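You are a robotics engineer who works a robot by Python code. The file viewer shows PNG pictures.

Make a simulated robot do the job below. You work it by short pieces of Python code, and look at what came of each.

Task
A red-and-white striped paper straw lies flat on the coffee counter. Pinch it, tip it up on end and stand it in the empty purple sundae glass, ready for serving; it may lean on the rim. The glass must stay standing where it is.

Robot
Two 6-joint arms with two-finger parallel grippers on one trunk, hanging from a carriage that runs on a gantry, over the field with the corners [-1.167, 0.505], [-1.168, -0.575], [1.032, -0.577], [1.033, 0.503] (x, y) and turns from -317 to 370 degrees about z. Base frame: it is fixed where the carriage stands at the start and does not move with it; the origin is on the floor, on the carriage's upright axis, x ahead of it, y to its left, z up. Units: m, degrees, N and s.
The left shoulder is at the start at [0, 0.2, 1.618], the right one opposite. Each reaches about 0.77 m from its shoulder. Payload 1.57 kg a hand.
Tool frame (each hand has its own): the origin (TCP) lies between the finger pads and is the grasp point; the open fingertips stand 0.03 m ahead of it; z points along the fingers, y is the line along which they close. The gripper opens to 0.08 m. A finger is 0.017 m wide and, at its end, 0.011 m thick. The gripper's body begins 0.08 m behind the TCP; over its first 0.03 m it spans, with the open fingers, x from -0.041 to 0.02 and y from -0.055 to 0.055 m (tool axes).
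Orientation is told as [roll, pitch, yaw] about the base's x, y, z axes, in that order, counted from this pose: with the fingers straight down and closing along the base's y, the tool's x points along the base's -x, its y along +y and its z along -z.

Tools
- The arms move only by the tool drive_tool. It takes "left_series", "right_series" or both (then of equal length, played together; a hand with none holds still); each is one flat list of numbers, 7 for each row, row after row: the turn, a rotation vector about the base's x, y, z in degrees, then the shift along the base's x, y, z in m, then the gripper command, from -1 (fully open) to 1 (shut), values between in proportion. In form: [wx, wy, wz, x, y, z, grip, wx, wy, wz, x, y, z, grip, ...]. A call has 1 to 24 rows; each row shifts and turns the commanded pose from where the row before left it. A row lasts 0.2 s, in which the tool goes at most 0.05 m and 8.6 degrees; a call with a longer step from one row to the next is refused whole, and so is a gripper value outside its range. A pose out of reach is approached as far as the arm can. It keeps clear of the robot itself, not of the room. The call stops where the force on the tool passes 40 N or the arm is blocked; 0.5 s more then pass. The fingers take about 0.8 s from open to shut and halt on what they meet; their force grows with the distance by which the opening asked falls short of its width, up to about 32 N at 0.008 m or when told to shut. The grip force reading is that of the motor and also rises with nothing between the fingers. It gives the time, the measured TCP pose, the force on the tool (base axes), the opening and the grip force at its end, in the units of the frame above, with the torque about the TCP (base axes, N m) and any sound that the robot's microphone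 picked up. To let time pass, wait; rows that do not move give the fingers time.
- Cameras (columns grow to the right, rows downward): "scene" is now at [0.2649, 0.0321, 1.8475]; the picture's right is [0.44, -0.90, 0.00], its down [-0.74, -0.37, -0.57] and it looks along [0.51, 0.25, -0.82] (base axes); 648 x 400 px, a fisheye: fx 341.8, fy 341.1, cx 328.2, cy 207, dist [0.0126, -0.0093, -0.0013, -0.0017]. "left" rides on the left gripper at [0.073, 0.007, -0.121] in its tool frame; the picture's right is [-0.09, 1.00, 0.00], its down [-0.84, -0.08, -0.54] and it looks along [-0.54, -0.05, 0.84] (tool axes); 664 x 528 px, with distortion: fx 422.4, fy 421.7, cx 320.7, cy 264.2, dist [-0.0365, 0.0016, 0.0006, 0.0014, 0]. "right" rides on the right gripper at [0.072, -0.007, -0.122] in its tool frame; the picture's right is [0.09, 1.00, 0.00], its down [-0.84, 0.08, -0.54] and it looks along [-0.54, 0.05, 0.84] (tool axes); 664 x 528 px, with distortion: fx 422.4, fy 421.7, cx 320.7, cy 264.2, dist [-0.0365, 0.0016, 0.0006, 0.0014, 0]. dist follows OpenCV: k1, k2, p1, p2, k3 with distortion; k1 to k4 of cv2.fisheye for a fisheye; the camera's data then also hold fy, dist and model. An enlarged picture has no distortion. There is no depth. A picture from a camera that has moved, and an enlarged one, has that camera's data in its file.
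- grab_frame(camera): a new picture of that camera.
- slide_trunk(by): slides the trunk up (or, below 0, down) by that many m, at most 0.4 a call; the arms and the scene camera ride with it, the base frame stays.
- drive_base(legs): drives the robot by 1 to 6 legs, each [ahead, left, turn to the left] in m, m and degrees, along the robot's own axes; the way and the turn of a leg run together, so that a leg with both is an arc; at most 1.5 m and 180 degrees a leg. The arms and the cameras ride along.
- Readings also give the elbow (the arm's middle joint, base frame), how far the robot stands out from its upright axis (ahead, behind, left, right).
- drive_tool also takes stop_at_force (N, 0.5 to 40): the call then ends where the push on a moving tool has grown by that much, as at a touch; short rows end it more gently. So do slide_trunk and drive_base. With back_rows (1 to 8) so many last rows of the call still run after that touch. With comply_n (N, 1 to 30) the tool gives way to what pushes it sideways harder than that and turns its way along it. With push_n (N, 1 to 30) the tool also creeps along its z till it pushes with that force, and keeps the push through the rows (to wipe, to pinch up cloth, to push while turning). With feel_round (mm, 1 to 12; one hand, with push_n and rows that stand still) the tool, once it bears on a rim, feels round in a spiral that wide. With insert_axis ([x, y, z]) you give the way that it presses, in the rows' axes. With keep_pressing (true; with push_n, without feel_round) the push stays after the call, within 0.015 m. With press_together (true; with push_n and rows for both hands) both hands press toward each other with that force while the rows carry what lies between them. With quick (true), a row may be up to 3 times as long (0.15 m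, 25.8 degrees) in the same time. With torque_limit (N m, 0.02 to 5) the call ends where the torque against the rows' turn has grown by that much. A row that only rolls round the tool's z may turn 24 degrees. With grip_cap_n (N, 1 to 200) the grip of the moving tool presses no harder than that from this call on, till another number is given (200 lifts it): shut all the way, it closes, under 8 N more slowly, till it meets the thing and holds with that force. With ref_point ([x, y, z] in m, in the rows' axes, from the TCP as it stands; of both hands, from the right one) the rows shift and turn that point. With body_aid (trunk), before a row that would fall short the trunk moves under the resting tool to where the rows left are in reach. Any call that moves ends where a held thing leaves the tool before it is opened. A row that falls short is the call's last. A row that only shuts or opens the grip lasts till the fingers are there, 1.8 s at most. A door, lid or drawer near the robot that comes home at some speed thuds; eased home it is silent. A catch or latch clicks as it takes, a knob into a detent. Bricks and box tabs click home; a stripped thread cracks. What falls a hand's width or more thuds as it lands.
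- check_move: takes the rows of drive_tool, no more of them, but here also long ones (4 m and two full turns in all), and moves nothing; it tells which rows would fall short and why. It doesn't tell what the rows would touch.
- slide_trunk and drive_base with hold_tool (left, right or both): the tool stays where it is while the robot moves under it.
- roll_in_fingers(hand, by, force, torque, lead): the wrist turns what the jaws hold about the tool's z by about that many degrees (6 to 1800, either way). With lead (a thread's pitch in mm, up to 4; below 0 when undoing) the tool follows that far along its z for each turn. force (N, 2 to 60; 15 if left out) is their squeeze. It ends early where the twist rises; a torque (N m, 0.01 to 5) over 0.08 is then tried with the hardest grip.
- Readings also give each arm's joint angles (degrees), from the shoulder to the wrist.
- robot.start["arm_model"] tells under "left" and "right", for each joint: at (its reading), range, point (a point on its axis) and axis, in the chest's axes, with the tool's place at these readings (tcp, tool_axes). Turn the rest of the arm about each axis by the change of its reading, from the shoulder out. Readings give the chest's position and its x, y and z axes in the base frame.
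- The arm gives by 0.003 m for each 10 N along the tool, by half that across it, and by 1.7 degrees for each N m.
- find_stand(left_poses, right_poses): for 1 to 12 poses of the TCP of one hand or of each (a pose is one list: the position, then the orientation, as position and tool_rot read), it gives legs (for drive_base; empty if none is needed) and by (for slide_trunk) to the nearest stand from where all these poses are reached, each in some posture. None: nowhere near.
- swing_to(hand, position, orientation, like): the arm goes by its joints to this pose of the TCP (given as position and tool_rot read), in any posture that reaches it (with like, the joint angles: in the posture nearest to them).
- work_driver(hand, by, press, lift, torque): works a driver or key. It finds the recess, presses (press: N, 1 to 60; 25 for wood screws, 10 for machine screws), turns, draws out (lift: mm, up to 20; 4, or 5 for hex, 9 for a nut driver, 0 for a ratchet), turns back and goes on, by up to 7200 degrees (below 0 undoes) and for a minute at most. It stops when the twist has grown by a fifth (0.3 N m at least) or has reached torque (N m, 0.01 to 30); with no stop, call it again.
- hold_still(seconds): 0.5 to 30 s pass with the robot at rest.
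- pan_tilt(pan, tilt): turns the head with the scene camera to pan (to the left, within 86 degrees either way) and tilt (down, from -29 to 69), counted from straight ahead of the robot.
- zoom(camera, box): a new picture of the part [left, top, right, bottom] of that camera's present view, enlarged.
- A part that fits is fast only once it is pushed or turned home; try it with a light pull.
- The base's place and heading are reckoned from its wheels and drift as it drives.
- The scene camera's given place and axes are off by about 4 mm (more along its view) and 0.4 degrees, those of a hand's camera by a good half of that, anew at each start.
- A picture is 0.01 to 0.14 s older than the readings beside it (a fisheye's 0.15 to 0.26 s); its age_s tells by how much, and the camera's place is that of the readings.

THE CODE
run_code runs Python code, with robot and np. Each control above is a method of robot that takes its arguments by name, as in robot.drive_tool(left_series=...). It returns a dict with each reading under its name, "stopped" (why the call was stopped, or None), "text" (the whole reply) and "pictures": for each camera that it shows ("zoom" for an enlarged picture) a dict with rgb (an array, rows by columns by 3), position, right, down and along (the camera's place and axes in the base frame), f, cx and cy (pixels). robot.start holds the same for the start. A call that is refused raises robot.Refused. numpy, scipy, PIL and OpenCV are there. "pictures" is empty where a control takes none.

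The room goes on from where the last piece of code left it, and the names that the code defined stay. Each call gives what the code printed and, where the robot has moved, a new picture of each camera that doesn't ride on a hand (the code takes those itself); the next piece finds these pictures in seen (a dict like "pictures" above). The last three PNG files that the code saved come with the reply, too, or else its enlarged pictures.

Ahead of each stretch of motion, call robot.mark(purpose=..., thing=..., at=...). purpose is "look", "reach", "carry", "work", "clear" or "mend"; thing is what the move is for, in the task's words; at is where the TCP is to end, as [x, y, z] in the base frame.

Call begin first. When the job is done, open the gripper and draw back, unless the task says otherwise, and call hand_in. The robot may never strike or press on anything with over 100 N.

Request:
begin()

```text
The code runs in /workdir/runs/start0.
time: 0.0
left_position: [0.2295, 0.2011, 1.0]
left_tool_rot: [0.0, -28.8, 0.0]
left_force: [-0.8, -0.3, 0.1]
left_moment: [0.0, 0.0, 0.05]
left_grip_width: 0.08
left_gripper_force: 0.0
left_joint angles: [0.0, -21.4, 0.0, 87.2, 0.0, -37.1, 0.0]
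left_elbow: [-0.0812, 0.1991, 1.3239]
right_position: [0.3338, -0.0364, 1.0]
right_tool_rot: [0.0, -0.1, 0.0]
right_force: [0.1, -0.1, 0.1]
right_moment: [0.04, -0.04, -0.02]
right_grip_width: 0.0798
right_gripper_force: 0.0
right_joint angles: [-26.1, 34.4, 0.0, 20.6, 0.0, -55.0, 26.1]
right_elbow: [0.1778, -0.1116, 1.3856]
trunk travel left (down, up): [-0.618, 0.018]
robot x, y, heading: [0.0027, 0.0005, 0.1]
stands out: [0.383, 0.138, 0.263, 0.284]
chest position: [-0.0011, -0.0008, 1.6198]
chest axes: [[1.0, 0.0, 0.0], [0.0, 1.0, 0.0], [0.0, 0.0, 1.0]]
head pan, tilt: [26.4, 55.4]
at 0 s; pictures: scene
```

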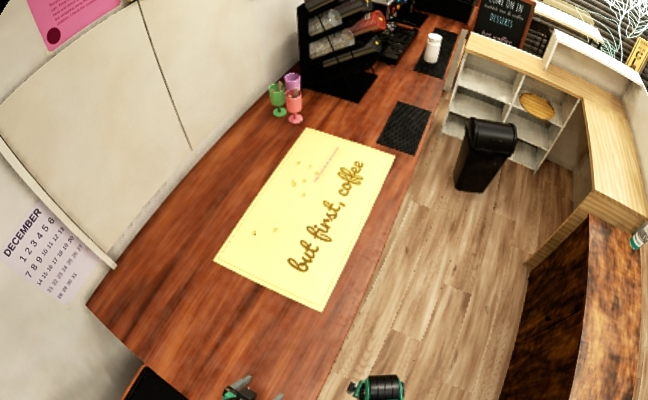

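```python
import cv2, json
from PIL import Image
print(robot.start.keys())
p=robot.start['pictures']['scene']
print({k:v for k,v in p.items() if k!='rgb'})
print(robot.start['arm_model'])
z1=robot.zoom(camera='scene',box=[250,55,330,135])
z2=robot.zoom(camera='scene',box=[285,125,365,205])
z3=robot.zoom(camera='scene',box=[200,40,440,240])
for z in (z1,z2,z3):
    print(z['text']); print({k:v for k,v in z['pictures']['zoom'].items() if k!='rgb'}, z['pictures']['zoom']['rgb'].shape)
```

```text
dict_keys(['stopped', 'text', 'time', 'left_position', 'left_tool_rot', 'left_force', 'left_moment', 'left_grip_width', 'left_gripper_force', 'left_joint angles', 'left_elbow', 'right_position', 'right_tool_rot', 'right_force', 'right_moment', 'right_grip_width', 'right_gripper_force', 'right_joint angles', 'right_elbow', 'trunk travel left (down, up)', 'robot x, y, heading', 'stands out', 'chest position', 'chest axes', 'head pan, tilt', 'pictures', 'arm_model'])
{'position': array([0.2649, 0.0321, 1.8475]), 'right': array([ 0.4439, -0.8961,  0.    ]), 'down': array([-0.7373, -0.3652, -0.5683]), 'along': array([ 0.5092,  0.2522, -0.8228]), 'f': 341.8, 'cx': 328.2, 'cy': 207.0, 'fy': 341.1, 'dist': array([ 0.0126, -0.0093, -0.0013, -0.0017]), 'model': 'fisheye', 'age_s': 0.222}
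{'left': {'at': [-0.01, -21.42, 0.0, 87.22, -0.02, -37.08, 0.03], 'range': [[-107.0, 107.0], [-66.0, 124.0], [0.0, 0.0], [2.0, 147.0], [-164.0, 164.0], [-55.0, 115.0], [-172.0, 172.0]], 'point': [[0.0, 0.1996, 0.0952], [0.0, 0.1996, 0.0], [-0.0332, 0.1996, -0.0846], [-0.0795, 0.1996, -0.2942], [-0.0246, 0.1996, -0.3555], [0.1212, 0.1996, -0.421], [0.1549, 0.1996, -0.4824]], 'axis': [[0.0, 0.0, 1.0], [-0.0001, -1.0, 0.0], [0.0, 0.0, 0.0], [-0.0001, -1.0, 0.0], [-0.9121, 0.0001, 0.4099], [-0.0002, -1.0, -0.0003], [-0.4805, -0.0001, 0.877]], 'slides': [False, False, False, False, False, False, False], 'tcp': [0.2293, 0.1996, -0.6183], 'tool_axes': [[-0.877, -0.0002, -0.4805], [-0.0002, 1.0, 0.0], [0.4805, 0.0001, -0.877]]}, 'right': {'at': [-26.06, 34.38, 0.0, 20.63, 0.0, -55.0, 26.06], 'range': [[-107.0, 107.0], [-66.0, 124.0], [0.0, 0.0], [2.0, 147.0], [-164.0, 164.0], [-55.0, 115.0], [-172.0, 172.0]], 'point': [[0.0, -0.1996, 0.0952], [0.0, -0.1996, 0.0], [0.0461, -0.177, -0.075], [0.1784, -0.1123, -0.2311], [0.2166, -0.0937, -0.3016], [0.3342, -0.0361, -0.3933], [0.3342, -0.0361, -0.4633]], 'axis': [[0.0, 0.0, -1.0], [0.4394, -0.8983, 0.0], [0.0, 0.0, 0.0], [0.4394, -0.8983, 0.0], [0.7359, 0.3599, -0.5735], [0.4394, -0.8983, 0.0], [0.0001, 0.0, -1.0]], 'slides': [False, False, False, False, False, False, False], 'tcp': [0.3342, -0.0361, -0.6183], 'tool_axes': [[-1.0, -0.0001, -0.0001], [-0.0001, 1.0, 0.0], [0.0001, 0.0, -1.0]]}}
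6.98 times; it has an f, cx and cy of its own
{'position': array([0.2649, 0.0321, 1.8475]), 'right': array([ 0.4439, -0.8961,  0.    ]), 'down': array([-0.7373, -0.3652, -0.5683]), 'along': array([ 0.5092,  0.2522, -0.8228]), 'f': 2385.5, 'cx': 614.3, 'cy': 1158.3, 'age_s': 0.222} (648, 648, 3)
7.07 times; it has an f, cx and cy of its own
{'position': array([0.2649, 0.0321, 1.8475]), 'right': array([ 0.4439, -0.8961,  0.    ]), 'down': array([-0.7373, -0.3652, -0.5683]), 'along': array([ 0.5092,  0.2522, -0.8228]), 'f': 2417.3, 'cx': 347.6, 'cy': 628.4, 'age_s': 0.222} (648, 648, 3)
2.37 times; it has an f, cx and cy of its own
{'position': array([0.2649, 0.0321, 1.8475]), 'right': array([ 0.4439, -0.8961,  0.    ]), 'down': array([-0.7373, -0.3652, -0.5683]), 'along': array([ 0.5092,  0.2522, -0.8228]), 'f': 811.2, 'cx': 348.1, 'cy': 509.7, 'age_s': 0.222} (648, 648, 3)
at 0 s; pictures: 002_zoom.png, 003_zoom.png, 004_zoom.png
```

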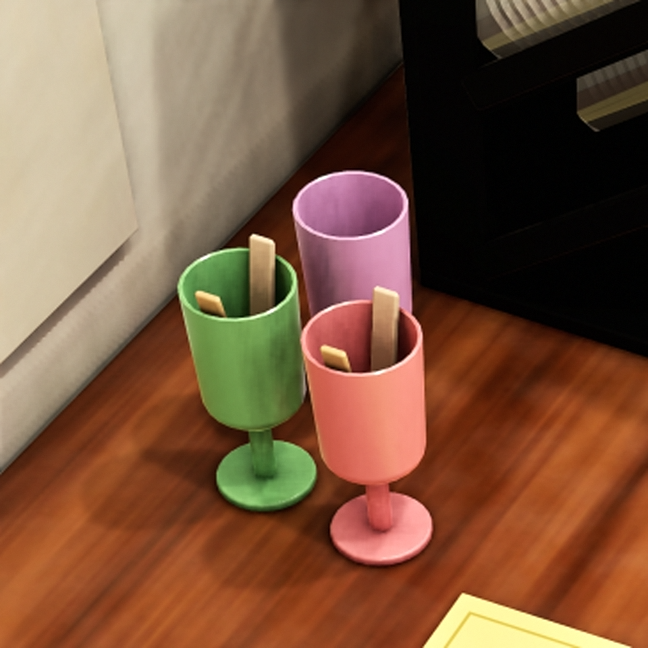

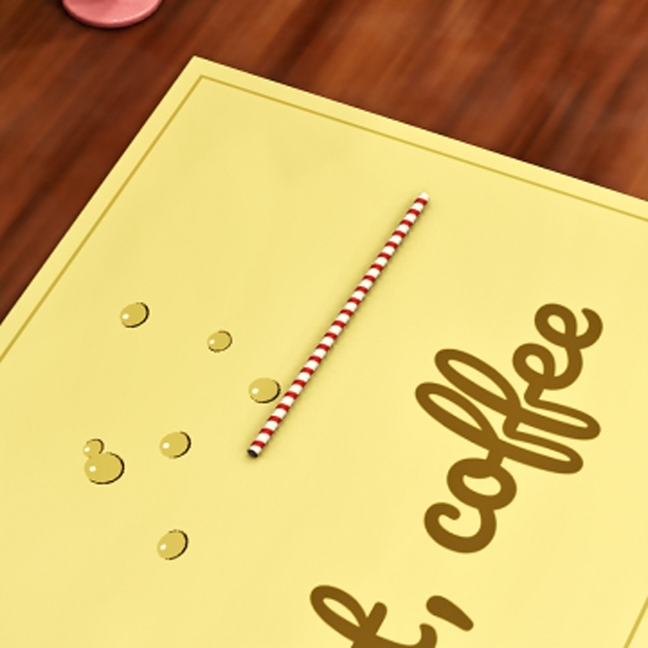

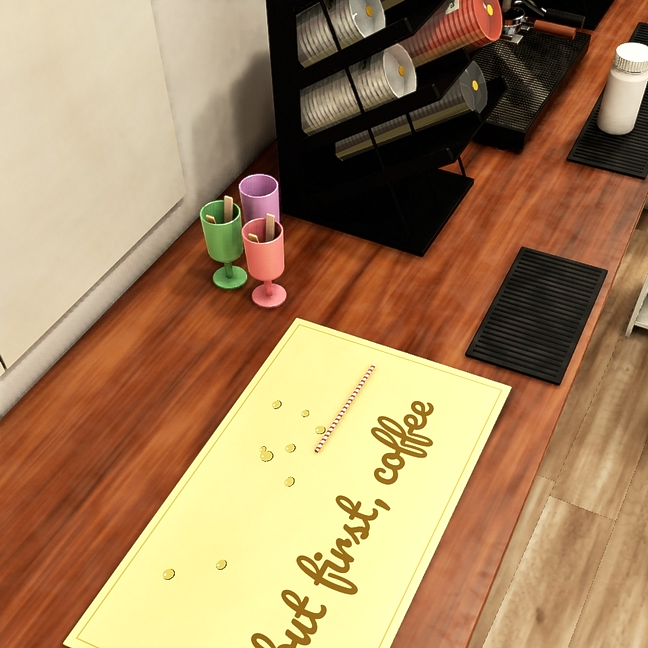

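```python
S0=robot.start['pictures']['scene']
Z1,Z2,Z3=[z['pictures']['zoom'] for z in (z1,z2,z3)]
L0=robot.grab_frame(camera='left')['pictures']['left']
R0=robot.grab_frame(camera='right')['pictures']['right']
Image.fromarray(L0['rgb']).save('l0.png');Image.fromarray(R0['rgb']).save('r0.png')
Image.fromarray(S0['rgb']).resize((1620,1000),Image.LANCZOS).save('s0.png')
for p in (L0,R0): print({k:v for k,v in p.items() if k!='rgb'})
```

```text
{'position': array([0.1071, 0.2075, 1.0722]), 'right': array([0.0795, 0.9959, 0.0429]), 'down': array([ 0.4745, -0.0757,  0.877 ]), 'along': array([ 0.8767, -0.0494, -0.4785]), 'f': 422.4, 'cx': 320.7, 'cy': 264.2, 'fy': 421.7, 'dist': array([-0.0365,  0.0016,  0.0006,  0.0014,  0.    ]), 'model': 'radial', 'age_s': 0.039}
{'position': array([ 0.2604, -0.0427,  1.1229]), 'right': array([-9.200e-02,  9.957e-01, -7.000e-04]), 'down': array([0.8372, 0.0776, 0.5413]), 'along': array([ 0.5391,  0.0493, -0.8408]), 'f': 422.4, 'cx': 320.7, 'cy': 264.2, 'fy': 421.7, 'dist': array([-0.0365,  0.0016,  0.0006,  0.0014,  0.    ]), 'model': 'radial', 'age_s': 0.046}
at 0 s; pictures: l0.png, r0.png, s0.png
```

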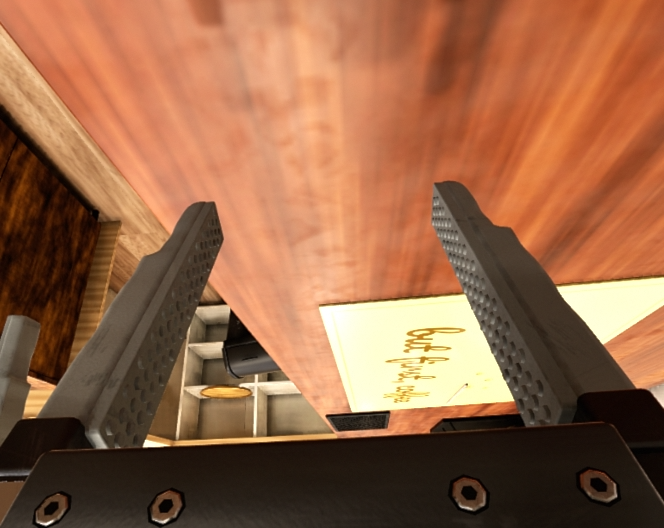

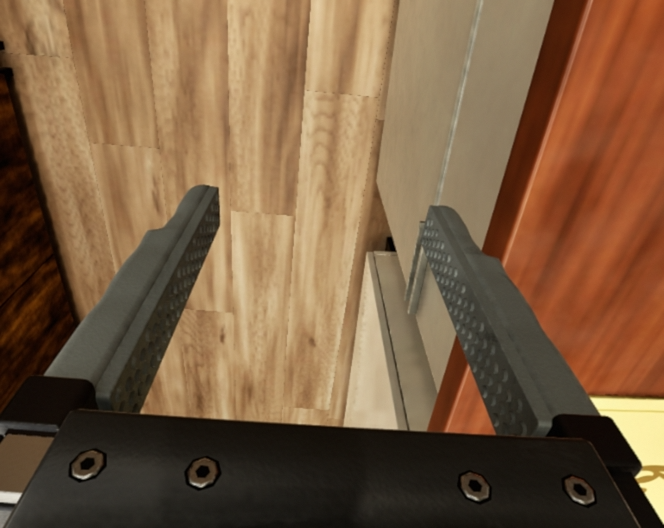

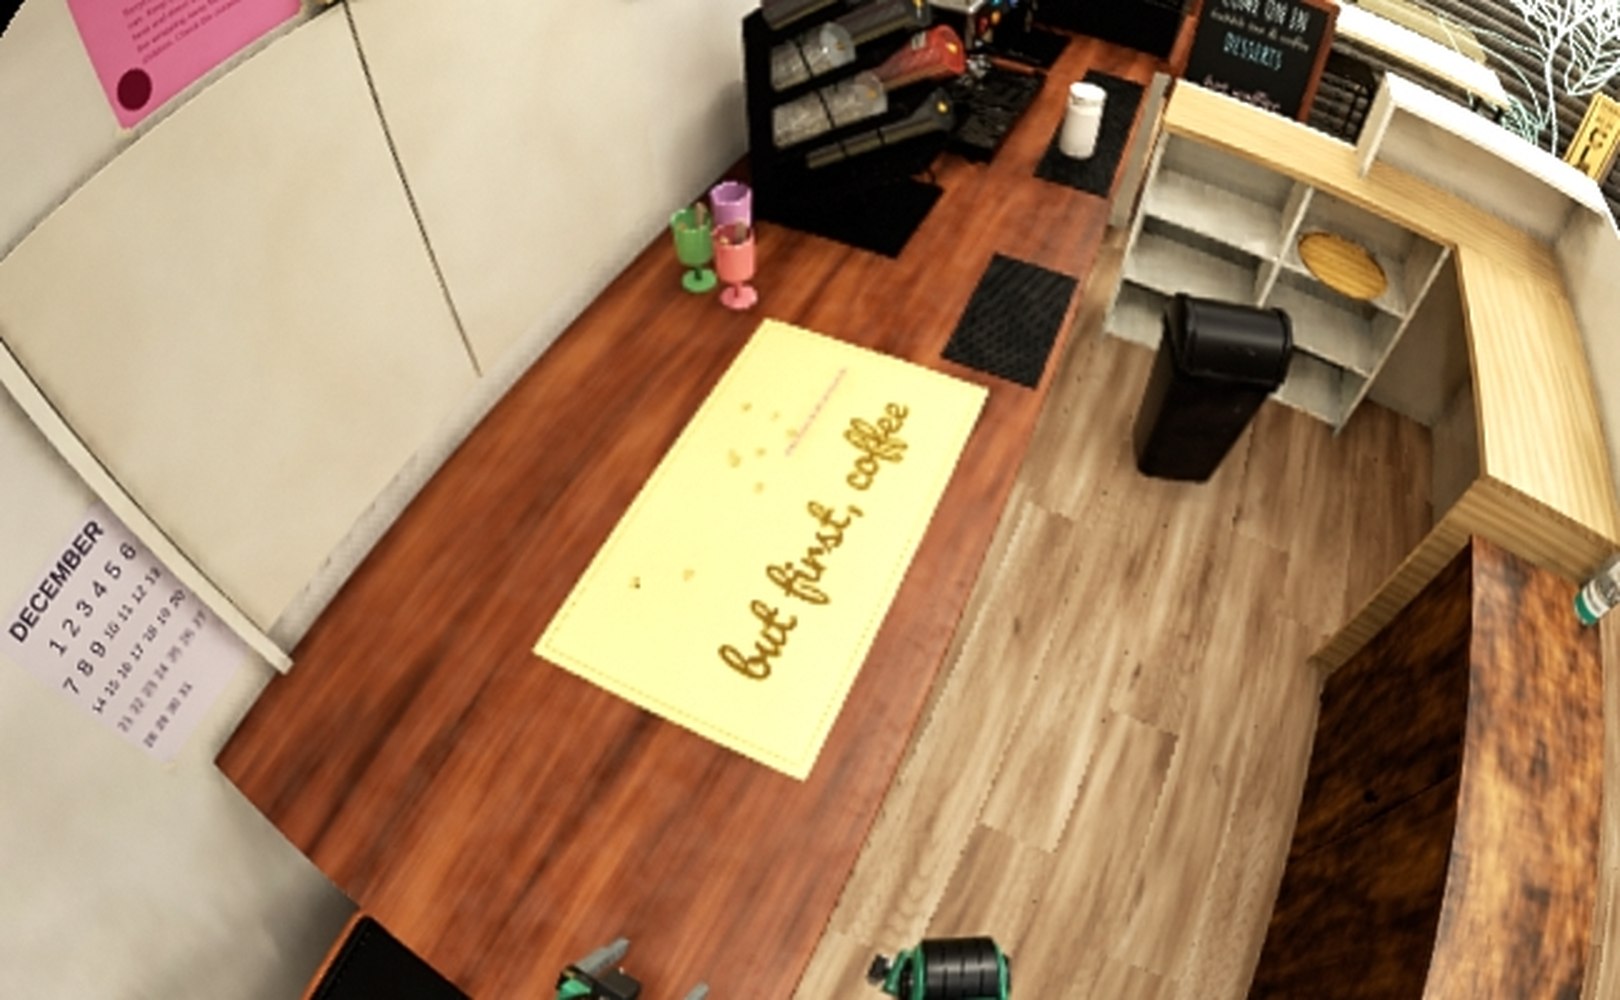

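```python
def ray(p,u,v):
    K=np.array([[p['f'],0,p['cx']],[0,p.get('fy',p['f']),p['cy']],[0,0,1.]])
    pt=np.array([[[u,v]]],float)
    m=p.get('model')
    if m=='fisheye': x,y=cv2.fisheye.undistortPoints(pt,K,np.array(p['dist']))[0,0]
    elif m=='radial': x,y=cv2.undistortPoints(pt,K,np.array(p['dist']))[0,0]
    else: x,y=(u-p['cx'])/p['f'],(v-p['cy'])/p.get('fy',p['f'])
    d=x*np.array(p['right'])+y*np.array(p['down'])+np.array(p['along'])
    return np.array(p['position']),d/np.linalg.norm(d)
def onz(p,u,v,z):
    o,d=ray(p,u,v); return o+d*(z-o[2])/d[2]
def tri(*rs):
    A=np.zeros((3,3));b=np.zeros(3)
    for o,d in rs:
        M=np.eye(3)-np.outer(d,d);A+=M;b+=M@o
    X=np.linalg.solve(A,b)
    return X,[round(float(np.linalg.norm(np.cross(X-o,d))),4) for o,d in rs]
def proj(p,X):
    X=np.atleast_2d(X)-np.array(p['position'])
    c=np.stack([X@np.array(p['right']),X@np.array(p['down']),X@np.array(p['along'])],1)
    K=np.array([[p['f'],0,p['cx']],[0,p.get('fy',p['f']),p['cy']],[0,0,1.]])
    m=p.get('model')
    if m=='fisheye': return cv2.fisheye.projectPoints(c[None],np.zeros(3),np.zeros(3),K,np.array(p['dist']))[0][0]
    return cv2.projectPoints(c,np.zeros(3),np.zeros(3),K,np.array(p['dist']) if m=='radial' else np.zeros(5))[0][:,0]
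np.set_printoptions(precision=4,suppress=True)
print(tri(ray(S0,806/2.5-.3,780/2.5-.3),ray(L0,319,306)))
print(tri(ray(S0,989/2.5-.3,388/2.5-.3),ray(L0,353,413)))
ZL=robot.zoom(camera='left',box=[300,270,530,440])['pictures']['zoom']
ZS=robot.zoom(camera='scene',box=[200,200,360,330])['pictures']['zoom']
```

```text
(array([0.5188, 0.1788, 0.8972]), [0.0016, 0.0016])
(array([1.1833, 0.2033, 0.9028]), [0.0044, 0.0044])
at 0 s; pictures: 007_zoom.png, 008_zoom.png
```

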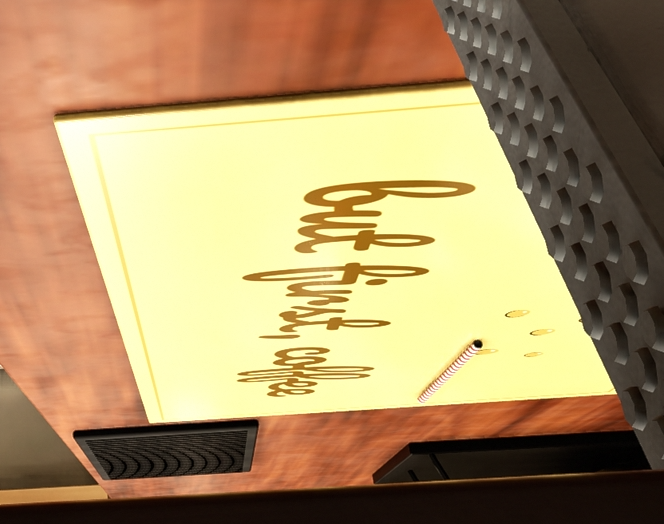

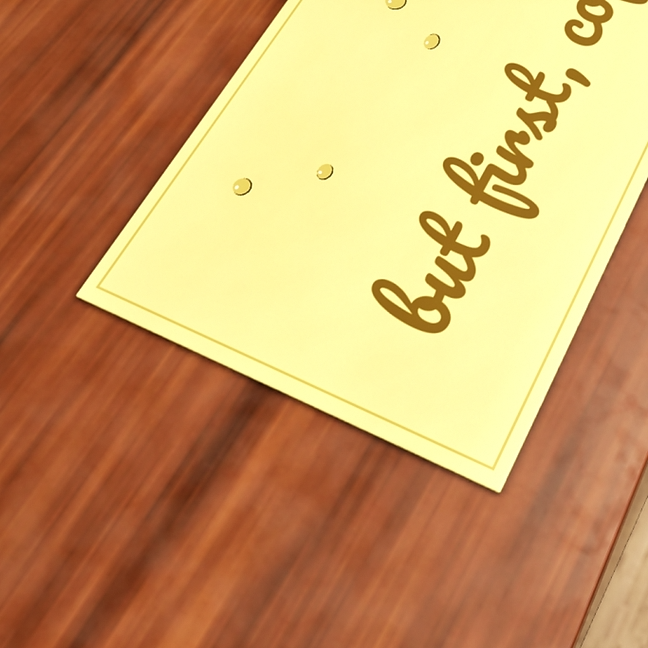

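```python
print('corner',tri(ray(ZS,501,492),ray(ZL,54,121)))
print('near end',tri(ray(Z2,253,453),ray(ZL,478,344)))
print('far end',tri(ray(Z2,425,195),ray(ZL,421,401)))
for n,(u,v) in dict(near=(253,453),far=(425,195)).items(): print(n,onz(Z2,u,v,0.906))
for n,(u,v) in dict(greenfoot=(266,474),pinkfoot=(381,526),rackcorner=(422,287),wall1=(0,472),wall2=(402,62)).items(): print(n,onz(Z1,u,v,0.90))
for h in (1.02,1.03,1.04,1.05,1.06,1.07,1.08):
    print(h,[onz(Z1,u,v,h) for u,v in ((238,283),(362,337),(351,205))])
for n,(u,v) in dict(rack2=(424,256),rack3=(474,180),edge=(480,610),edge2=(640,215)).items(): print(n,onz(Z3,u,v,0.90))
print(onz(S0,217/2.5,762/2.5,.9))
```

```text
corner (array([0.5165, 0.1778, 0.899 ]), [0.0024, 0.0024])
near end (array([0.9227, 0.417 , 0.9045]), [0.006, 0.006])
far end (array([1.1222, 0.4163, 0.9052]), [0.0061, 0.0061])
near [0.9218 0.4101 0.906 ]
far [1.1211 0.4095 0.906 ]
greenfoot [1.2068 0.7326 0.9   ]
pinkfoot [1.197  0.6476 0.9   ]
rackcorner [1.4087 0.7372 0.9   ]
wall1 [1.1372 0.8772 0.9   ]
wall2 [1.6289 0.8753 0.9   ]
1.02 [array([1.221 , 0.7428, 1.02  ]), array([1.2098, 0.6558, 1.02  ]), array([1.3135, 0.7226, 1.02  ])]
1.03 [array([1.2094, 0.7342, 1.03  ]), array([1.1984, 0.6483, 1.03  ]), array([1.3008, 0.7142, 1.03  ])]
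1.04 [array([1.1979, 0.7256, 1.04  ]), array([1.1869, 0.6408, 1.04  ]), array([1.2881, 0.7059, 1.04  ])]
1.05 [array([1.1863, 0.717 , 1.05  ]), array([1.1755, 0.6332, 1.05  ]), array([1.2755, 0.6975, 1.05  ])]
1.06 [array([1.1747, 0.7084, 1.06  ]), array([1.1641, 0.6257, 1.06  ]), array([1.2628, 0.6892, 1.06  ])]
1.07 [array([1.1632, 0.6998, 1.07  ]), array([1.1527, 0.6181, 1.07  ]), array([1.2501, 0.6808, 1.07  ])]
1.08 [array([1.1516, 0.6912, 1.08  ]), array([1.1413, 0.6106, 1.08  ]), array([1.2375, 0.6725, 1.08  ])]
rack2 [1.4125 0.4472 0.9   ]
rack3 [1.6702 0.4508 0.9   ]
edge [0.785  0.0972 0.9   ]
edge2 [1.705  0.1281 0.9   ]
[0.1314 0.8727 0.9   ]
at 0 s; pictures: none, as the robot has not moved
```

```python
from scipy.spatial.transform import Rotation as Rot, Slerp
from scipy.optimize import least_squares
AM=robot.start['arm_model']['left']
R00=np.diag([-1.,1,-1])
def rpy2R(r): return Rot.from_euler('xyz',r,degrees=True).as_matrix()@R00
def R2rpy(R): return Rot.from_matrix(R@R00.T).as_euler('xyz',degrees=True)
def fk(q,pts=False):
    R=np.eye(3);t=np.zeros(3);P=[]
    for i in range(7):
        a=np.array(AM['axis'][i]);p=np.array(AM['point'][i]);P.append(R@p+t)
        if np.linalg.norm(a)<.5: continue
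        Ri=Rot.from_rotvec(a/np.linalg.norm(a)*np.radians(q[i]-AM['at'][i])).as_matrix()
        t=R@(p-Ri@p)+t;R=R@Ri
    T=R@np.array(AM['tcp'])+t;RT=R@np.array(AM['tool_axes']).T
    return (T,RT,P) if pts else (T,RT)
idx=[0,1,3,4,5,6];rng=np.array(AM['range'])
def ik(p,R,q0):
    def full(x):
        q=np.zeros(7);q[idx]=x;return q
    def f(x):
        T,RT=fk(full(x));return np.r_[(T-p)*5,Rot.from_matrix(RT@R.T).as_rotvec()]
    s=least_squares(f,np.clip(np.array(q0,float)[idx],rng[idx,0]+.01,rng[idx,1]-.01),bounds=(rng[idx,0],rng[idx,1]))
    return full(s.x),np.linalg.norm(s.fun)
Rz=lambda a:Rot.from_euler('z',a,degrees=True).as_matrix()
Ry=lambda a:Rot.from_euler('y',a,degrees=True).as_matrix()
Rx=lambda a:Rot.from_euler('x',a,degrees=True).as_matrix()
Rg=rpy2R([0,-29,0]);pg=np.array([0.94,0.412,0.933])
np.set_printoptions(precision=3,suppress=True,linewidth=160)
for ch,hd in (([0.66,0.21,1.62],0),([0.72,0.21,1.55],0),([0.74,0.21,1.5],0),([0.74,0.27,1.5],0),([0.88,0.35,1.62],0),([0.88,0.45,1.62],0),([0.9,0.21,1.62],0)):
    ch=np.array(ch);H=Rz(hd)
    print(ch,'grasp',ik(H.T@(pg-ch),H.T@Rg,AM['at']))
    for psi in (10,25,45,60):
        for tilt,p in ((90,[1.30,0.714,1.26]),(105,[1.30,0.714,1.135])):
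            Rf=Rz(psi)@Ry(tilt)@Rg
            p=np.array(p)+Rz(psi)@np.array([-0.025 if tilt==90 else 0.02,0,0])
            r=min((ik(H.T@(p-ch),H.T@Rf,[30,20,0,60,0,-30,s]) for s in (160,-160)),key=lambda a:a[1])
            print('   ',psi,tilt,r[0].round(0),round(r[1],3))
```

```text
[0.66 0.21 1.62] grasp (array([  0.803,  -1.788,   0.   ,  48.126,   1.303, -17.342,  -1.951]), np.float64(1.372473214457862e-13))
    10 90 [ 21.  72.   0.  14. 164.  91. 161.] 1.286
    10 105 [ 20.  63.   0.  14. 164.  80. 161.] 1.731
    25 90 [ 25.  71.   0.   2.  -0. -55.  -0.] 1.474
    25 105 [ 25.  65.   0.   2.  -1. -55.  -0.] 1.82
    45 90 [  31.   72.    0.   14. -162.   90. -157.] 1.272
    45 105 [  32.   63.    0.   14. -160.   79. -157.] 1.714
    60 90 [  34.   70.    0.   14. -150.   86. -141.] 1.2
    60 105 [  36.   61.    0.   14. -146.   76. -142.] 1.625
[0.72 0.21 1.55] grasp (array([  1.239, -23.194,   0.   ,  88.468,   1.012, -36.282,  -1.905]), np.float64(1.0155475552993018e-13))
    10 90 [ 22.  77.   0.  14. 162. 104. 157.] 1.066
    10 105 [ 21.  67.   0.  14. 160.  92. 158.] 1.477
    25 90 [ 27.  73.   0.   2.  -3. -55.  -3.] 1.467
    25 105 [ 27.  66.   0.   2.  -3. -55.  -3.] 1.682
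    45 90 [  33.   77.    0.   14. -162.  105. -158.] 1.067
    45 105 [  35.   67.    0.   14. -161.   92. -158.] 1.479
    60 90 [  37.   75.    0.   14. -149.  101. -141.] 0.995
    60 105 [  39.   65.    0.   14. -147.   89. -143.] 1.391
[0.74 0.21 1.5 ] grasp (array([  1.512, -30.992,   0.   , 105.921,   1.017, -45.94 ,  -2.036]), np.float64(1.3770534079497203e-14))
    10 90 [ 22.  81.   0.  14. 160. 111. 155.] 0.989
    10 105 [ 21.  71.   0.  14. 158. 100. 155.] 1.375
    25 90 [ 28.  76.   0.   2.  -4. -55.  -5.] 1.53
    25 105 [ 28.  68.   0.   2.  -5. -55.  -4.] 1.674
    45 90 [  34.   81.    0.   14. -162.  112. -157.] 0.997
    45 105 [  36.   71.    0.   14. -160.  100. -158.] 1.385
    60 90 [  38.   79.    0.   14. -148.  108. -140.] 0.924
    60 105 [  41.   69.    0.   14. -145.   96. -141.] 1.294
[0.74 0.27 1.5 ] grasp (array([-32.33 , -28.095,   0.   , 104.612, -18.956, -52.963,  40.649]), np.float64(1.1613983696541768e-08))
    10 90 [ 19.  81.   0.  13. 164. 115. 161.] 0.918
    10 105 [ 18.  71.   0.  14. 164. 104. 162.] 1.311
    25 90 [ 24.  74.   0.   2.   2. -55.   2.] 1.536
    25 105 [ 24.  67.   0.   2.   2. -55.   2.] 1.641
    45 90 [  31.   80.    0.   14. -157.  114. -151.] 0.889
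    45 105 [  33.   70.    0.   14. -155.  102. -152.] 1.276
    60 90 [  34.   78.    0.   14. -144.  110. -135.] 0.805
    60 105 [  37.   67.    0.   14. -142.   98. -138.] 1.173
[0.88 0.35 1.62] grasp (array([-106.674,   -5.939,    0.   ,   49.095,  -33.606,  -55.   ,  128.732]), np.float64(0.07154368504735044))
    10 90 [ 16.  67.   0.   7. 164. 115. 167.] 0.482
    10 105 [ 15.  56.   0.  15. 164. 106. 167.] 0.961
    25 90 [ 22.  57.   0.   2.   3. -55.   3.] 1.381
    25 105 [ 22.  52.   0.   2.   3. -55.   3.] 1.366
    45 90 [  29.   67.    0.    9. -161.  115. -159.] 0.43
    45 105 [  31.   56.    0.   14. -160.  105. -160.] 0.915
    60 90 [  33.   63.    0.   13. -150.  115. -145.] 0.364
    60 105 [  37.   54.    0.   14. -149.  102. -149.] 0.839
[0.88 0.45 1.62] grasp (array([-101.335,   19.887,    0.   ,   14.381,  -39.654,  -47.35 ,  131.939]), np.float64(0.019061651784629857))
    10 90 [  5.  68.   0.   4. 164. 115. 172.] 0.523
    10 105 [  4.  54.   0.  18. 164. 111. 172.] 0.951
    25 90 [ 11.  55.   0.   2.  14. -55.  14.] 1.381
    25 105 [ 13.  50.   0.   2.  15. -55.  12.] 1.322
    45 90 [  20.   64.    0.    9. -153.  115. -149.] 0.296
    45 105 [  24.   53.    0.   14. -152.  105. -152.] 0.78
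    60 90 [  24.   60.    0.   14. -143.  114. -137.] 0.213
    60 105 [  29.   51.    0.   14. -142.  101. -143.] 0.684
[0.9  0.21 1.62] grasp (array([ -1.972, -35.372,   0.   ,  62.89 ,  33.114,   1.752, -31.382]), np.float64(5.406327878434463e-11))
    10 90 [ 29.  66.   0.  14. 157. 113. 153.] 0.579
    10 105 [ 26.  57.   0.  14. 156.  99. 155.] 1.049
    25 90 [ 36.  61.   0.   2. -11. -55. -11.] 1.328
    25 105 [ 34.  55.   0.   2. -12. -55. -10.] 1.402
    45 90 [  43.   67.    0.   14. -164.  115. -168.] 0.656
    45 105 [  43.   58.    0.   15. -164.  102. -169.] 1.127
    60 90 [  44.   67.    0.   14. -161.  114. -157.] 0.597
    60 105 [  47.   58.    0.   14. -160.  100. -159.] 1.07
at 0 s; pictures: none, as the robot has not moved
```

```python
def Rfin(psi,lean,Rg=Rg): return Rz(psi)@Ry(lean)@Rz(180)@Ry(90)@Rg
for ch,hd in (([0.66,0.21,1.62],0),([0.74,0.21,1.5],0),([0.76,0.24,1.52],0),([0.88,0.35,1.62],0),([0.95,0.21,1.62],0),([0.85,0.21,1.62],0),([0.85,0.12,1.55],0),([0.95,0.05,1.55],0),([0.95,0.0,1.5],0),([1.0,0.1,1.58],0),([1.0,0.1,1.55],30)):
    ch=np.array(ch);H=Rz(hd)
    r=min((ik(H.T@(pg-ch),H.T@Rg,q0) for q0 in (AM['at'],[70,0,0,70,20,-50,-80])),key=lambda a:a[1])
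    print(ch,hd,'grasp',r[0].round(0),round(r[1],3))
    for psi in (25,45,60,75):
        for lean,p in ((0,[1.30,0.714,1.25]),(15,[1.30,0.714,1.135])):
            Rf=Rfin(psi,lean)
            p=np.array(p)+Rz(psi)@np.array([-0.025 if lean==0 else 0.02,0,0])
            r=min((ik(H.T@(p-ch),H.T@Rf,[30,20,0,60,0,-30,s]) for s in (160,-160)),key=lambda a:a[1])
            print('   ',psi,lean,r[0].round(0),round(r[1],3),end='')
        print()
```

```text
[0.66 0.21 1.62] 0 grasp [  1.  -2.   0.  48.   1. -17.  -2.] 0.0
    25 0 [ 26.  56.   0.  14.   8.  -8. 172.] 0.052    25 15 [ 26.  52.   0.  14.   7. -15. 172.] 0.555
    45 0 [  18.   56.    0.   14.  -61.  -24. -107.] 0.121    45 15 [  23.   52.    0.   14.  -30.  -20. -137.] 0.576
    60 0 [ 14.  57.   0.  14. -64. -36. -96.] 0.241    60 15 [  21.   53.    0.   14.  -41.  -26. -116.] 0.62
    75 0 [ 12.  59.   0.  14. -63. -45. -89.] 0.388    75 15 [  20.   53.    0.   14.  -45.  -32. -101.] 0.682
[0.74 0.21 1.5 ] 0 grasp [  2. -31.   0. 106.   1. -46.  -2.] 0.0
    25 0 [ 31.  33.   0.  85.   8. -55. 172.] 0.058    25 15 [ 30.  55.   0.  28.   6. -37. 172.] 0.004
    45 0 [  21.   35.    0.   80.  -26.  -55. -154.] 0.082    45 15 [  24.   61.    0.   14.  -27.  -34. -142.] 0.011
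    60 0 [  16.   40.    0.   66.  -46.  -55. -130.] 0.164    60 15 [  21.   61.    0.   14.  -40.  -42. -120.] 0.081
    75 0 [ 12.  73.   0.   2. -65. -55. -89.] 0.147    75 15 [  19.   62.    0.   14.  -45.  -50. -105.] 0.174
[0.76 0.24 1.52] 0 grasp [-21. -32.   0. 101. -15. -43.  30.] 0.0
    25 0 [ 30.  25.   0.  93.   8. -55. 172.] 0.075    25 15 [ 29.  42.   0.  49.   6. -45. 172.] 0.038
    45 0 [  18.   27.    0.   88.  -28.  -55. -151.] 0.1    45 15 [  22.   45.    0.   43.  -23.  -47. -147.] 0.0
    60 0 [  13.   32.    0.   75.  -47.  -55. -128.] 0.199    60 15 [  18.   59.    0.   14.  -43.  -44. -114.] 0.005
    75 0 [  11.   41.    0.   56.  -61.  -55. -107.] 0.341    75 15 [  16.   59.    0.   14.  -47.  -53. -100.] 0.104
[0.88 0.35 1.62] 0 grasp [  70.  -40.    0.   53.   84.  -27. -151.] 0.0
    25 0 [  18.   -7.    0.  116.   -8.  -48. -171.] 0.0    25 15 [  20.    8.    0.   82.   -6.  -44. -172.] 0.003
    45 0 [   4.   -3.    0.  108.  -42.  -55. -132.] 0.08    45 15 [  11.   11.    0.   78.  -30.  -52. -135.] 0.0
    60 0 [   2.   -1.    0.  100.  -54.  -55. -115.] 0.255    60 15 [   8.   15.    0.   68.  -42.  -55. -113.] 0.082
    75 0 [   2.    3.    0.   92.  -60.  -55. -102.] 0.449    75 15 [  4.  25.   0.  57. 134.  70.  83.] 0.0
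[0.95 0.21 1.62] 0 grasp [ -1. -39.   0.  58.   3.  10.  -2.] 0.0
    25 0 [ 55.  -2.   0. 110.  32. -55. 145.] 0.004    25 15 [ 48.  12.   0.  77.  22. -47. 148.] 0.0
    45 0 [  37.   -4.    0.  113.   -9.  -48. -170.] 0.0    45 15 [  39.   10.    0.   79.   -6.  -43. -172.] 0.0
    60 0 [  26.   -1.    0.  108.  -36.  -55. -140.] 0.029    60 15 [  33.   13.    0.   76.  -26.  -49. -143.] 0.0
    75 0 [  22.    1.    0.   99.  -51.  -55. -119.] 0.189    75 15 [  29.   17.    0.   68.  -39.  -55. -120.] 0.028
[0.85 0.21 1.62] 0 grasp [ -7. -31.   0.  65. -32.  -7.  38.] 0.0
    25 0 [ 40.  11.   0.  94.  18. -47. 160.] 0.0    25 15 [ 37.  30.   0.  47.  16. -33. 158.] 0.0
    45 0 [  27.   11.    0.   94.  -22.  -48. -156.] 0.0    45 15 [  30.   31.    0.   46.  -19.  -33. -153.] 0.0
    60 0 [  19.   16.    0.   85.  -44.  -55. -129.] 0.033    60 15 [  26.   37.    0.   35.  -41.  -39. -121.] 0.0
    75 0 [  16.   21.    0.   72.  -57.  -55. -109.] 0.194    75 15 [ 23.  47.   0.  14. -54. -43. -93.] 0.048
[0.85 0.12 1.55] 0 grasp [ 82. -30.   0.  91.  30. -55. -97.] 0.146
    25 0 [ 50.  25.   0.  88.  27. -55. 152.] 0.04    25 15 [ 46.  44.   0.  38.  24. -40. 147.] 0.0
    45 0 [  39.   23.    0.   92.   -8.  -55. -172.] 0.015    45 15 [  40.   41.    0.   43.   -6.  -39. -172.] 0.001
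    60 0 [  31.   26.    0.   86.  -30.  -55. -148.] 0.053    60 15 [  36.   46.    0.   35.  -27.  -41. -141.] 0.0
    75 0 [  27.   30.    0.   73.  -49.  -55. -124.] 0.163    75 15 [  32.   55.    0.   14.  -46.  -41. -110.] 0.038
[0.95 0.05 1.55] 0 grasp [ 107.  -20.    0.   81.   23.  -55. -116.] 0.402
    25 0 [ 66.  24.   0.  84.  42. -55. 134.] 0.138    25 15 [ 61.  43.   0.  40.  34. -49. 129.] 0.0
    45 0 [ 58.  20.   0.  96.  13. -55. 166.] 0.031    45 15 [ 56.  36.   0.  53.  11. -45. 165.] 0.0
    60 0 [  49.   20.    0.   96.  -12.  -55. -168.] 0.029    60 15 [  51.   36.    0.   54.   -9.  -45. -167.] 0.0
    75 0 [  42.   22.    0.   89.  -35.  -55. -143.] 0.094    75 15 [  46.   40.    0.   46.  -28.  -48. -139.] 0.0
[0.95 0.   1.5 ] 0 grasp [ 105.  -21.    0.   91.   25.  -55. -111.] 0.508
    25 0 [ 69.  35.   0.  74.  44. -55. 132.] 0.189    25 15 [ 64.  61.   0.  14.  40. -44. 120.] 0.019
    45 0 [ 61.  30.   0.  88.  17. -55. 163.] 0.089    45 15 [ 59.  48.   0.  42.  14. -46. 160.] 0.0
    60 0 [  53.   29.    0.   90.   -8.  -55. -172.] 0.079    60 15 [  54.   47.    0.   44.   -6.  -46. -172.] 0.003
    75 0 [  47.   32.    0.   84.  -30.  -55. -150.] 0.12    75 15 [  50.   51.    0.   36.  -25.  -46. -145.] 0.0
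[1.   0.1  1.58] 0 grasp [ -34.  -52.    0.   64. -129.  -20.  161.] 0.0
    25 0 [ 70.   9.   0.  98.  44. -55. 131.] 0.166    25 15 [ 64.  25.   0.  66.  33. -55. 131.] 0.026
    45 0 [ 61.   6.   0. 109.  17. -55. 163.] 0.025    45 15 [ 58.  20.   0.  74.  12. -50. 163.] 0.0
    60 0 [  50.    6.    0.  110.  -11.  -55. -169.] 0.016    60 15 [  52.   20.    0.   75.   -8.  -49. -169.] 0.0
    75 0 [  41.    8.    0.  103.  -35.  -55. -143.] 0.094    75 15 [  46.   22.    0.   71.  -25.  -53. -144.] 0.0
[1.   0.1  1.55] 30 grasp [  68.  -25.    0.   86.   27.  -55. -109.] 0.296
    25 0 [ 29.  26.   0.  84.  36. -55. 141.] 0.082    25 15 [ 25.  46.   0.  34.  32. -43. 134.] 0.0
    45 0 [ 21.  23.   0.  93.   8. -55. 172.] 0.031    45 15 [ 19.  40.   0.  45.   6. -40. 172.] 0.017
    60 0 [  11.   24.    0.   91.  -20.  -55. -159.] 0.027    60 15 [  14.   42.    0.   43.  -17.  -41. -155.] 0.0
    75 0 [   5.   27.    0.   80.  -42.  -55. -134.] 0.113    75 15 [  10.   50.    0.   25.  -38.  -42. -124.] 0.0
at 0 s; pictures: none, as the robot has not moved
```

```python
robot.mark(purpose='reach',thing='red-and-white striped paper straw',at=[0.90,0.412,1.0])
r=robot.drive_base(legs=[[0.67,0.21,0]])
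print(r['text'])
L1=robot.grab_frame(camera='left')['pictures']['left']
Image.fromarray(L1['rgb']).save('l1.png')
print({k:v for k,v in L1.items() if k!='rgb'})
```

```text
time: 4.0
left_position: [0.8969, 0.4085, 1.0003]
left_tool_rot: [0.1, -28.7, -0.5]
left_force: [-0.8, -0.3, 1.0]
left_moment: [0.0, 0.03, 0.0]
left_grip_width: 0.08
left_gripper_force: 0.1
left_joint angles: [0.0, -21.4, 0.0, 87.2, 0.0, -37.1, 0.0]
left_elbow: [0.5874, 0.4104, 1.3248]
right_position: [1.001, 0.1716, 1.0005]
right_tool_rot: [0.0, 0.0, -0.5]
right_force: [-0.3, 0.0, 0.1]
right_moment: [-0.02, -0.01, -0.01]
right_grip_width: 0.0798
right_gripper_force: 0.1
right_joint angles: [-26.1, 34.4, 0.0, 20.6, 0.0, -55.0, 26.1]
right_elbow: [0.8447, 0.0957, 1.3842]
trunk travel left (down, up): [-0.618, 0.018]
robot x, y, heading: [0.6671, 0.2081, -0.3]
stands out: [0.383, 0.138, 0.263, 0.284]
chest position: [0.6658, 0.2099, 1.6182]
chest axes: [[1.0, -0.0082, 0.0], [0.0082, 1.0, 0.0], [0.0, 0.0, 1.0]]
head pan, tilt: [26.4, 55.4]
{'position': array([0.774, 0.415, 1.071]), 'right': array([0.089, 0.995, 0.043]), 'down': array([ 0.474, -0.081,  0.877]), 'along': array([ 0.876, -0.058, -0.479]), 'f': 422.4, 'cx': 320.7, 'cy': 264.2, 'fy': 421.7, 'dist': array([-0.036,  0.002,  0.001,  0.001,  0.   ]), 'model': 'radial', 'age_s': 0.016}
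at 4 s; pictures: scene, l1.png
```

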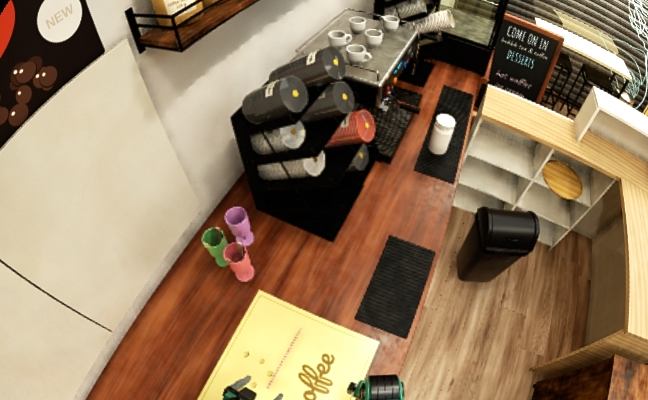

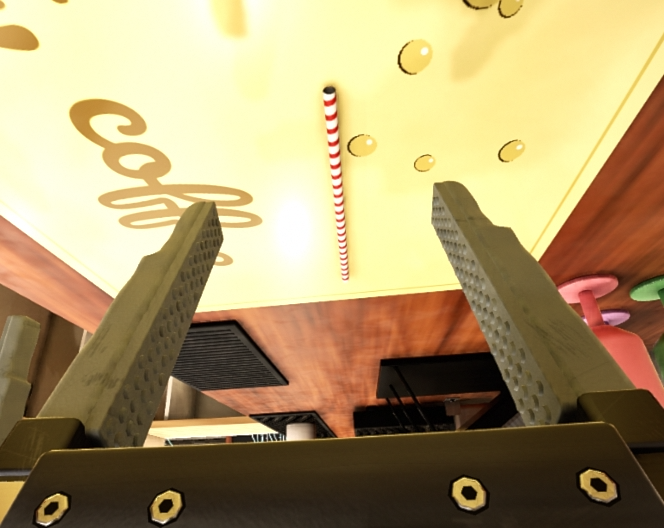

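```python
np.set_printoptions(precision=4,suppress=True,linewidth=160)
S1=seen['scene'];st1=r
A1=robot.zoom(camera='scene',box=[190,198,280,288])['pictures']['zoom']
A2=robot.zoom(camera='scene',box=[225,285,340,400])['pictures']['zoom']
A3=robot.zoom(camera='left',box=[230,20,560,310])['pictures']['zoom']
for p in (A1,A2,A3): print({k:v for k,v in p.items() if k!='rgb'})
```

```text
{'position': array([0.9313, 0.2403, 1.8475]), 'right': array([ 0.4365, -0.8997,  0.    ]), 'down': array([-0.7403, -0.3592, -0.5683]), 'along': array([ 0.5113,  0.2481, -0.8228]), 'f': 2207.6, 'cx': 961.5, 'cy': 71.9, 'age_s': 0.232}
{'position': array([0.9313, 0.2403, 1.8475]), 'right': array([ 0.4365, -0.8997,  0.    ]), 'down': array([-0.7403, -0.3592, -0.5683]), 'along': array([ 0.5113,  0.2481, -0.8228]), 'f': 1533.2, 'cx': 562.6, 'cy': -357.0, 'age_s': 0.232}
{'position': array([0.7745, 0.4155, 1.071 ]), 'right': array([0.089 , 0.9951, 0.0435]), 'down': array([ 0.4737, -0.0807,  0.8769]), 'along': array([ 0.8762, -0.0575, -0.4786]), 'f': 744.6, 'cx': 197.7, 'cy': 441.8, 'age_s': 0.016}
at 4 s; pictures: 012_zoom.png, 013_zoom.png, 014_zoom.png
```

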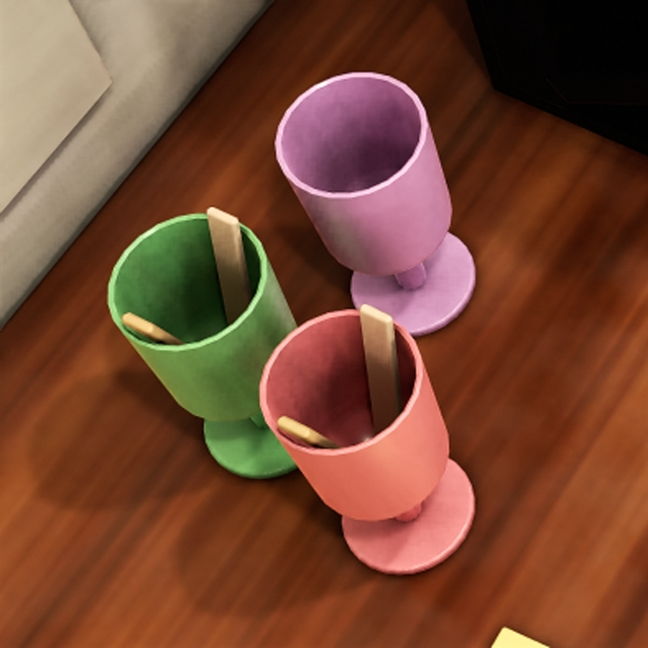

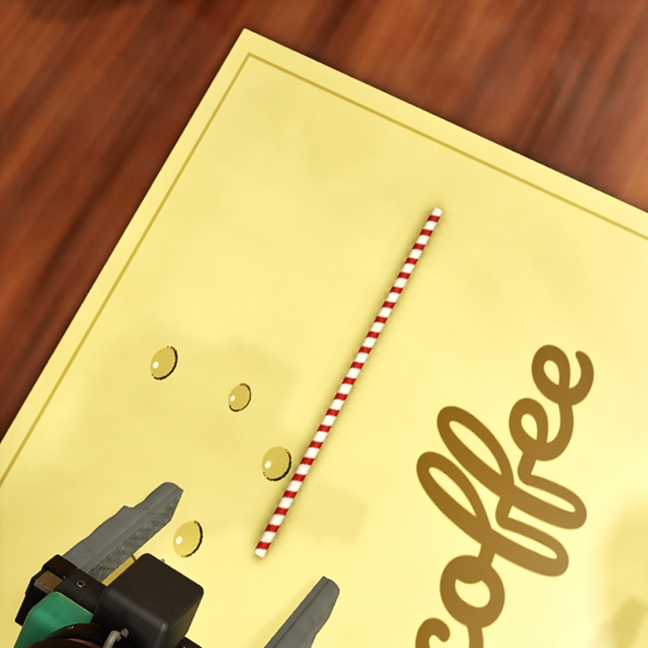

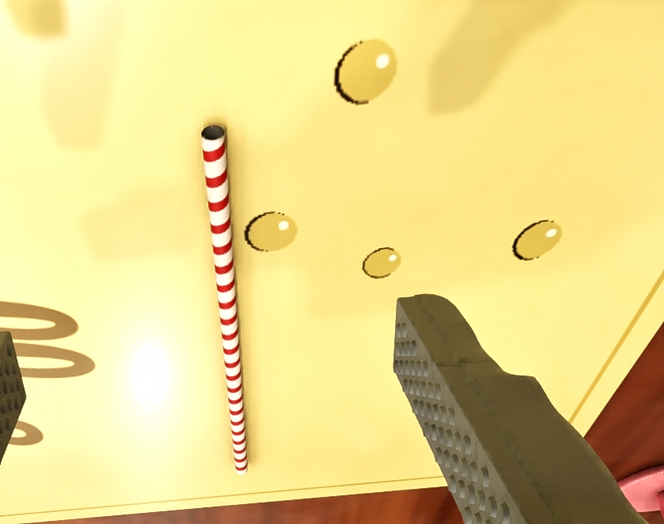

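```python
print('near',tri(ray(A2,260,555),ray(A3,213,132)), tri(ray(A2,260,555),ray(Z2,253,453)))
print('far',tri(ray(A2,438,210),ray(A3,241,470)), tri(ray(A2,438,210),ray(Z2,425,195)))
print('drop',tri(ray(A2,276.5,464),ray(A3,271,231)),tri(ray(A2,239,397),ray(A3,381.5,262.5)),tri(ray(A2,163.5,363),ray(A3,537.5,240)))
print('tips',tri(ray(A2,182,491),ray(A3,398,298)))
Rl=rpy2R(st1['left_tool_rot']);pl=np.array(st1['left_position'])
for y in (.04,-.04):
    for x in (.0085,-.0085):
        X=pl+Rl@[x,y,.03]; print(x,y,X,proj(L1,X),proj(A3,X),proj(A2,X))
print('purple rim',tri(ray(A1,352,134),ray(Z1,351,205)))
print('green rim',tri(ray(A1,188,281),ray(Z1,238,283)))
print('pink rim',tri(ray(A1,341,381),ray(Z1,362,337)))
print('pink stick',tri(ray(A1,377,311),ray(Z1,386,290)),'green stick',tri(ray(A1,223,213),ray(Z1,262,237)))
print('purple foot',onz(A1,413,281,.902),'pink foot',onz(A1,408,515,.902),tri(ray(A1,408,515),ray(Z1,381,525)))
print('purple foot by hand',onz(L1,607,318,.902),'pink',onz(L1,586,289,.902))
print('straw dia',24/744.6*((tri(ray(A2,260,555),ray(A3,213,132))[0]-A3['position'])@A3['along']))
print('rack top', tri(ray(S1,232,118),ray(S0,297,8)))
for y in (.87,.8,.7): 
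    o,d=ray(S1,140,50); print('shelf',o+d*(y-o[1])/d[1])
A4=robot.zoom(camera='left',box=[170,150,510,290])['pictures']['zoom']
```

```text
near (array([0.9188, 0.4147, 0.8924]), [0.0, 0.0]) (array([0.9194, 0.4103, 0.9091]), [0.0014, 0.0014])
far (array([1.1163, 0.4136, 0.9025]), [0.0009, 0.0009]) (array([1.1147, 0.4088, 0.9126]), [0.002, 0.002])
drop (array([0.9597, 0.4305, 0.8926]), [0.0007, 0.0007]) (array([0.9789, 0.4681, 0.8937]), [0.0016, 0.0016]) (array([0.9742, 0.5179, 0.8946]), [0.0033, 0.0033])
tips (array([0.9261, 0.4565, 0.9515]), [0.0013, 0.0013])
0.0085 0.04 [0.9042 0.4485 0.97  ] [[425.9191 185.8615]] [[383.6452 303.0096]] [[160.7378 538.9462]]
-0.0085 0.04 [0.9191 0.4484 0.9781] [[424.1879 225.4103]] [[380.4067 373.1458]] [[174.5541 506.4107]]
0.0085 -0.04 [0.9035 0.3685 0.9698] [[219.0064 203.3495]] [[ 17.68   333.9166]] [[298.4374 623.9222]]
-0.0085 -0.04 [0.9184 0.3684 0.978 ] [[228.0286 241.0282]] [[ 33.868  400.7574]] [[312.4655 590.4047]]
purple rim (array([1.2871, 0.7066, 1.041 ]), [0.0013, 0.0013])
green rim (array([1.1965, 0.7258, 1.0414]), [0.0011, 0.0011])
pink rim (array([1.1863, 0.6418, 1.0407]), [0.0014, 0.0014])
pink stick (array([1.2157, 0.6422, 1.051 ]), [0.001, 0.001]) green stick (array([1.2259, 0.7266, 1.0517]), [0.001, 0.001])
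purple foot [1.2902 0.7123 0.902 ] pink foot [1.1869 0.6456 0.902 ] (array([1.1837, 0.6396, 0.9142]), [0.0007, 0.0007])
purple foot by hand [1.2778 0.7262 0.902 ] pink [1.1816 0.6571 0.902 ]
straw dia 0.006830906764825763
rack top (array([1.4018, 0.7329, 1.3112]), [0.0001, 0.0001])
shelf [1.3117 0.87   1.5431]
shelf [1.2694 0.8    1.5769]
shelf [1.209  0.7    1.6253]
at 4 s; pictures: 015_zoom.png
```

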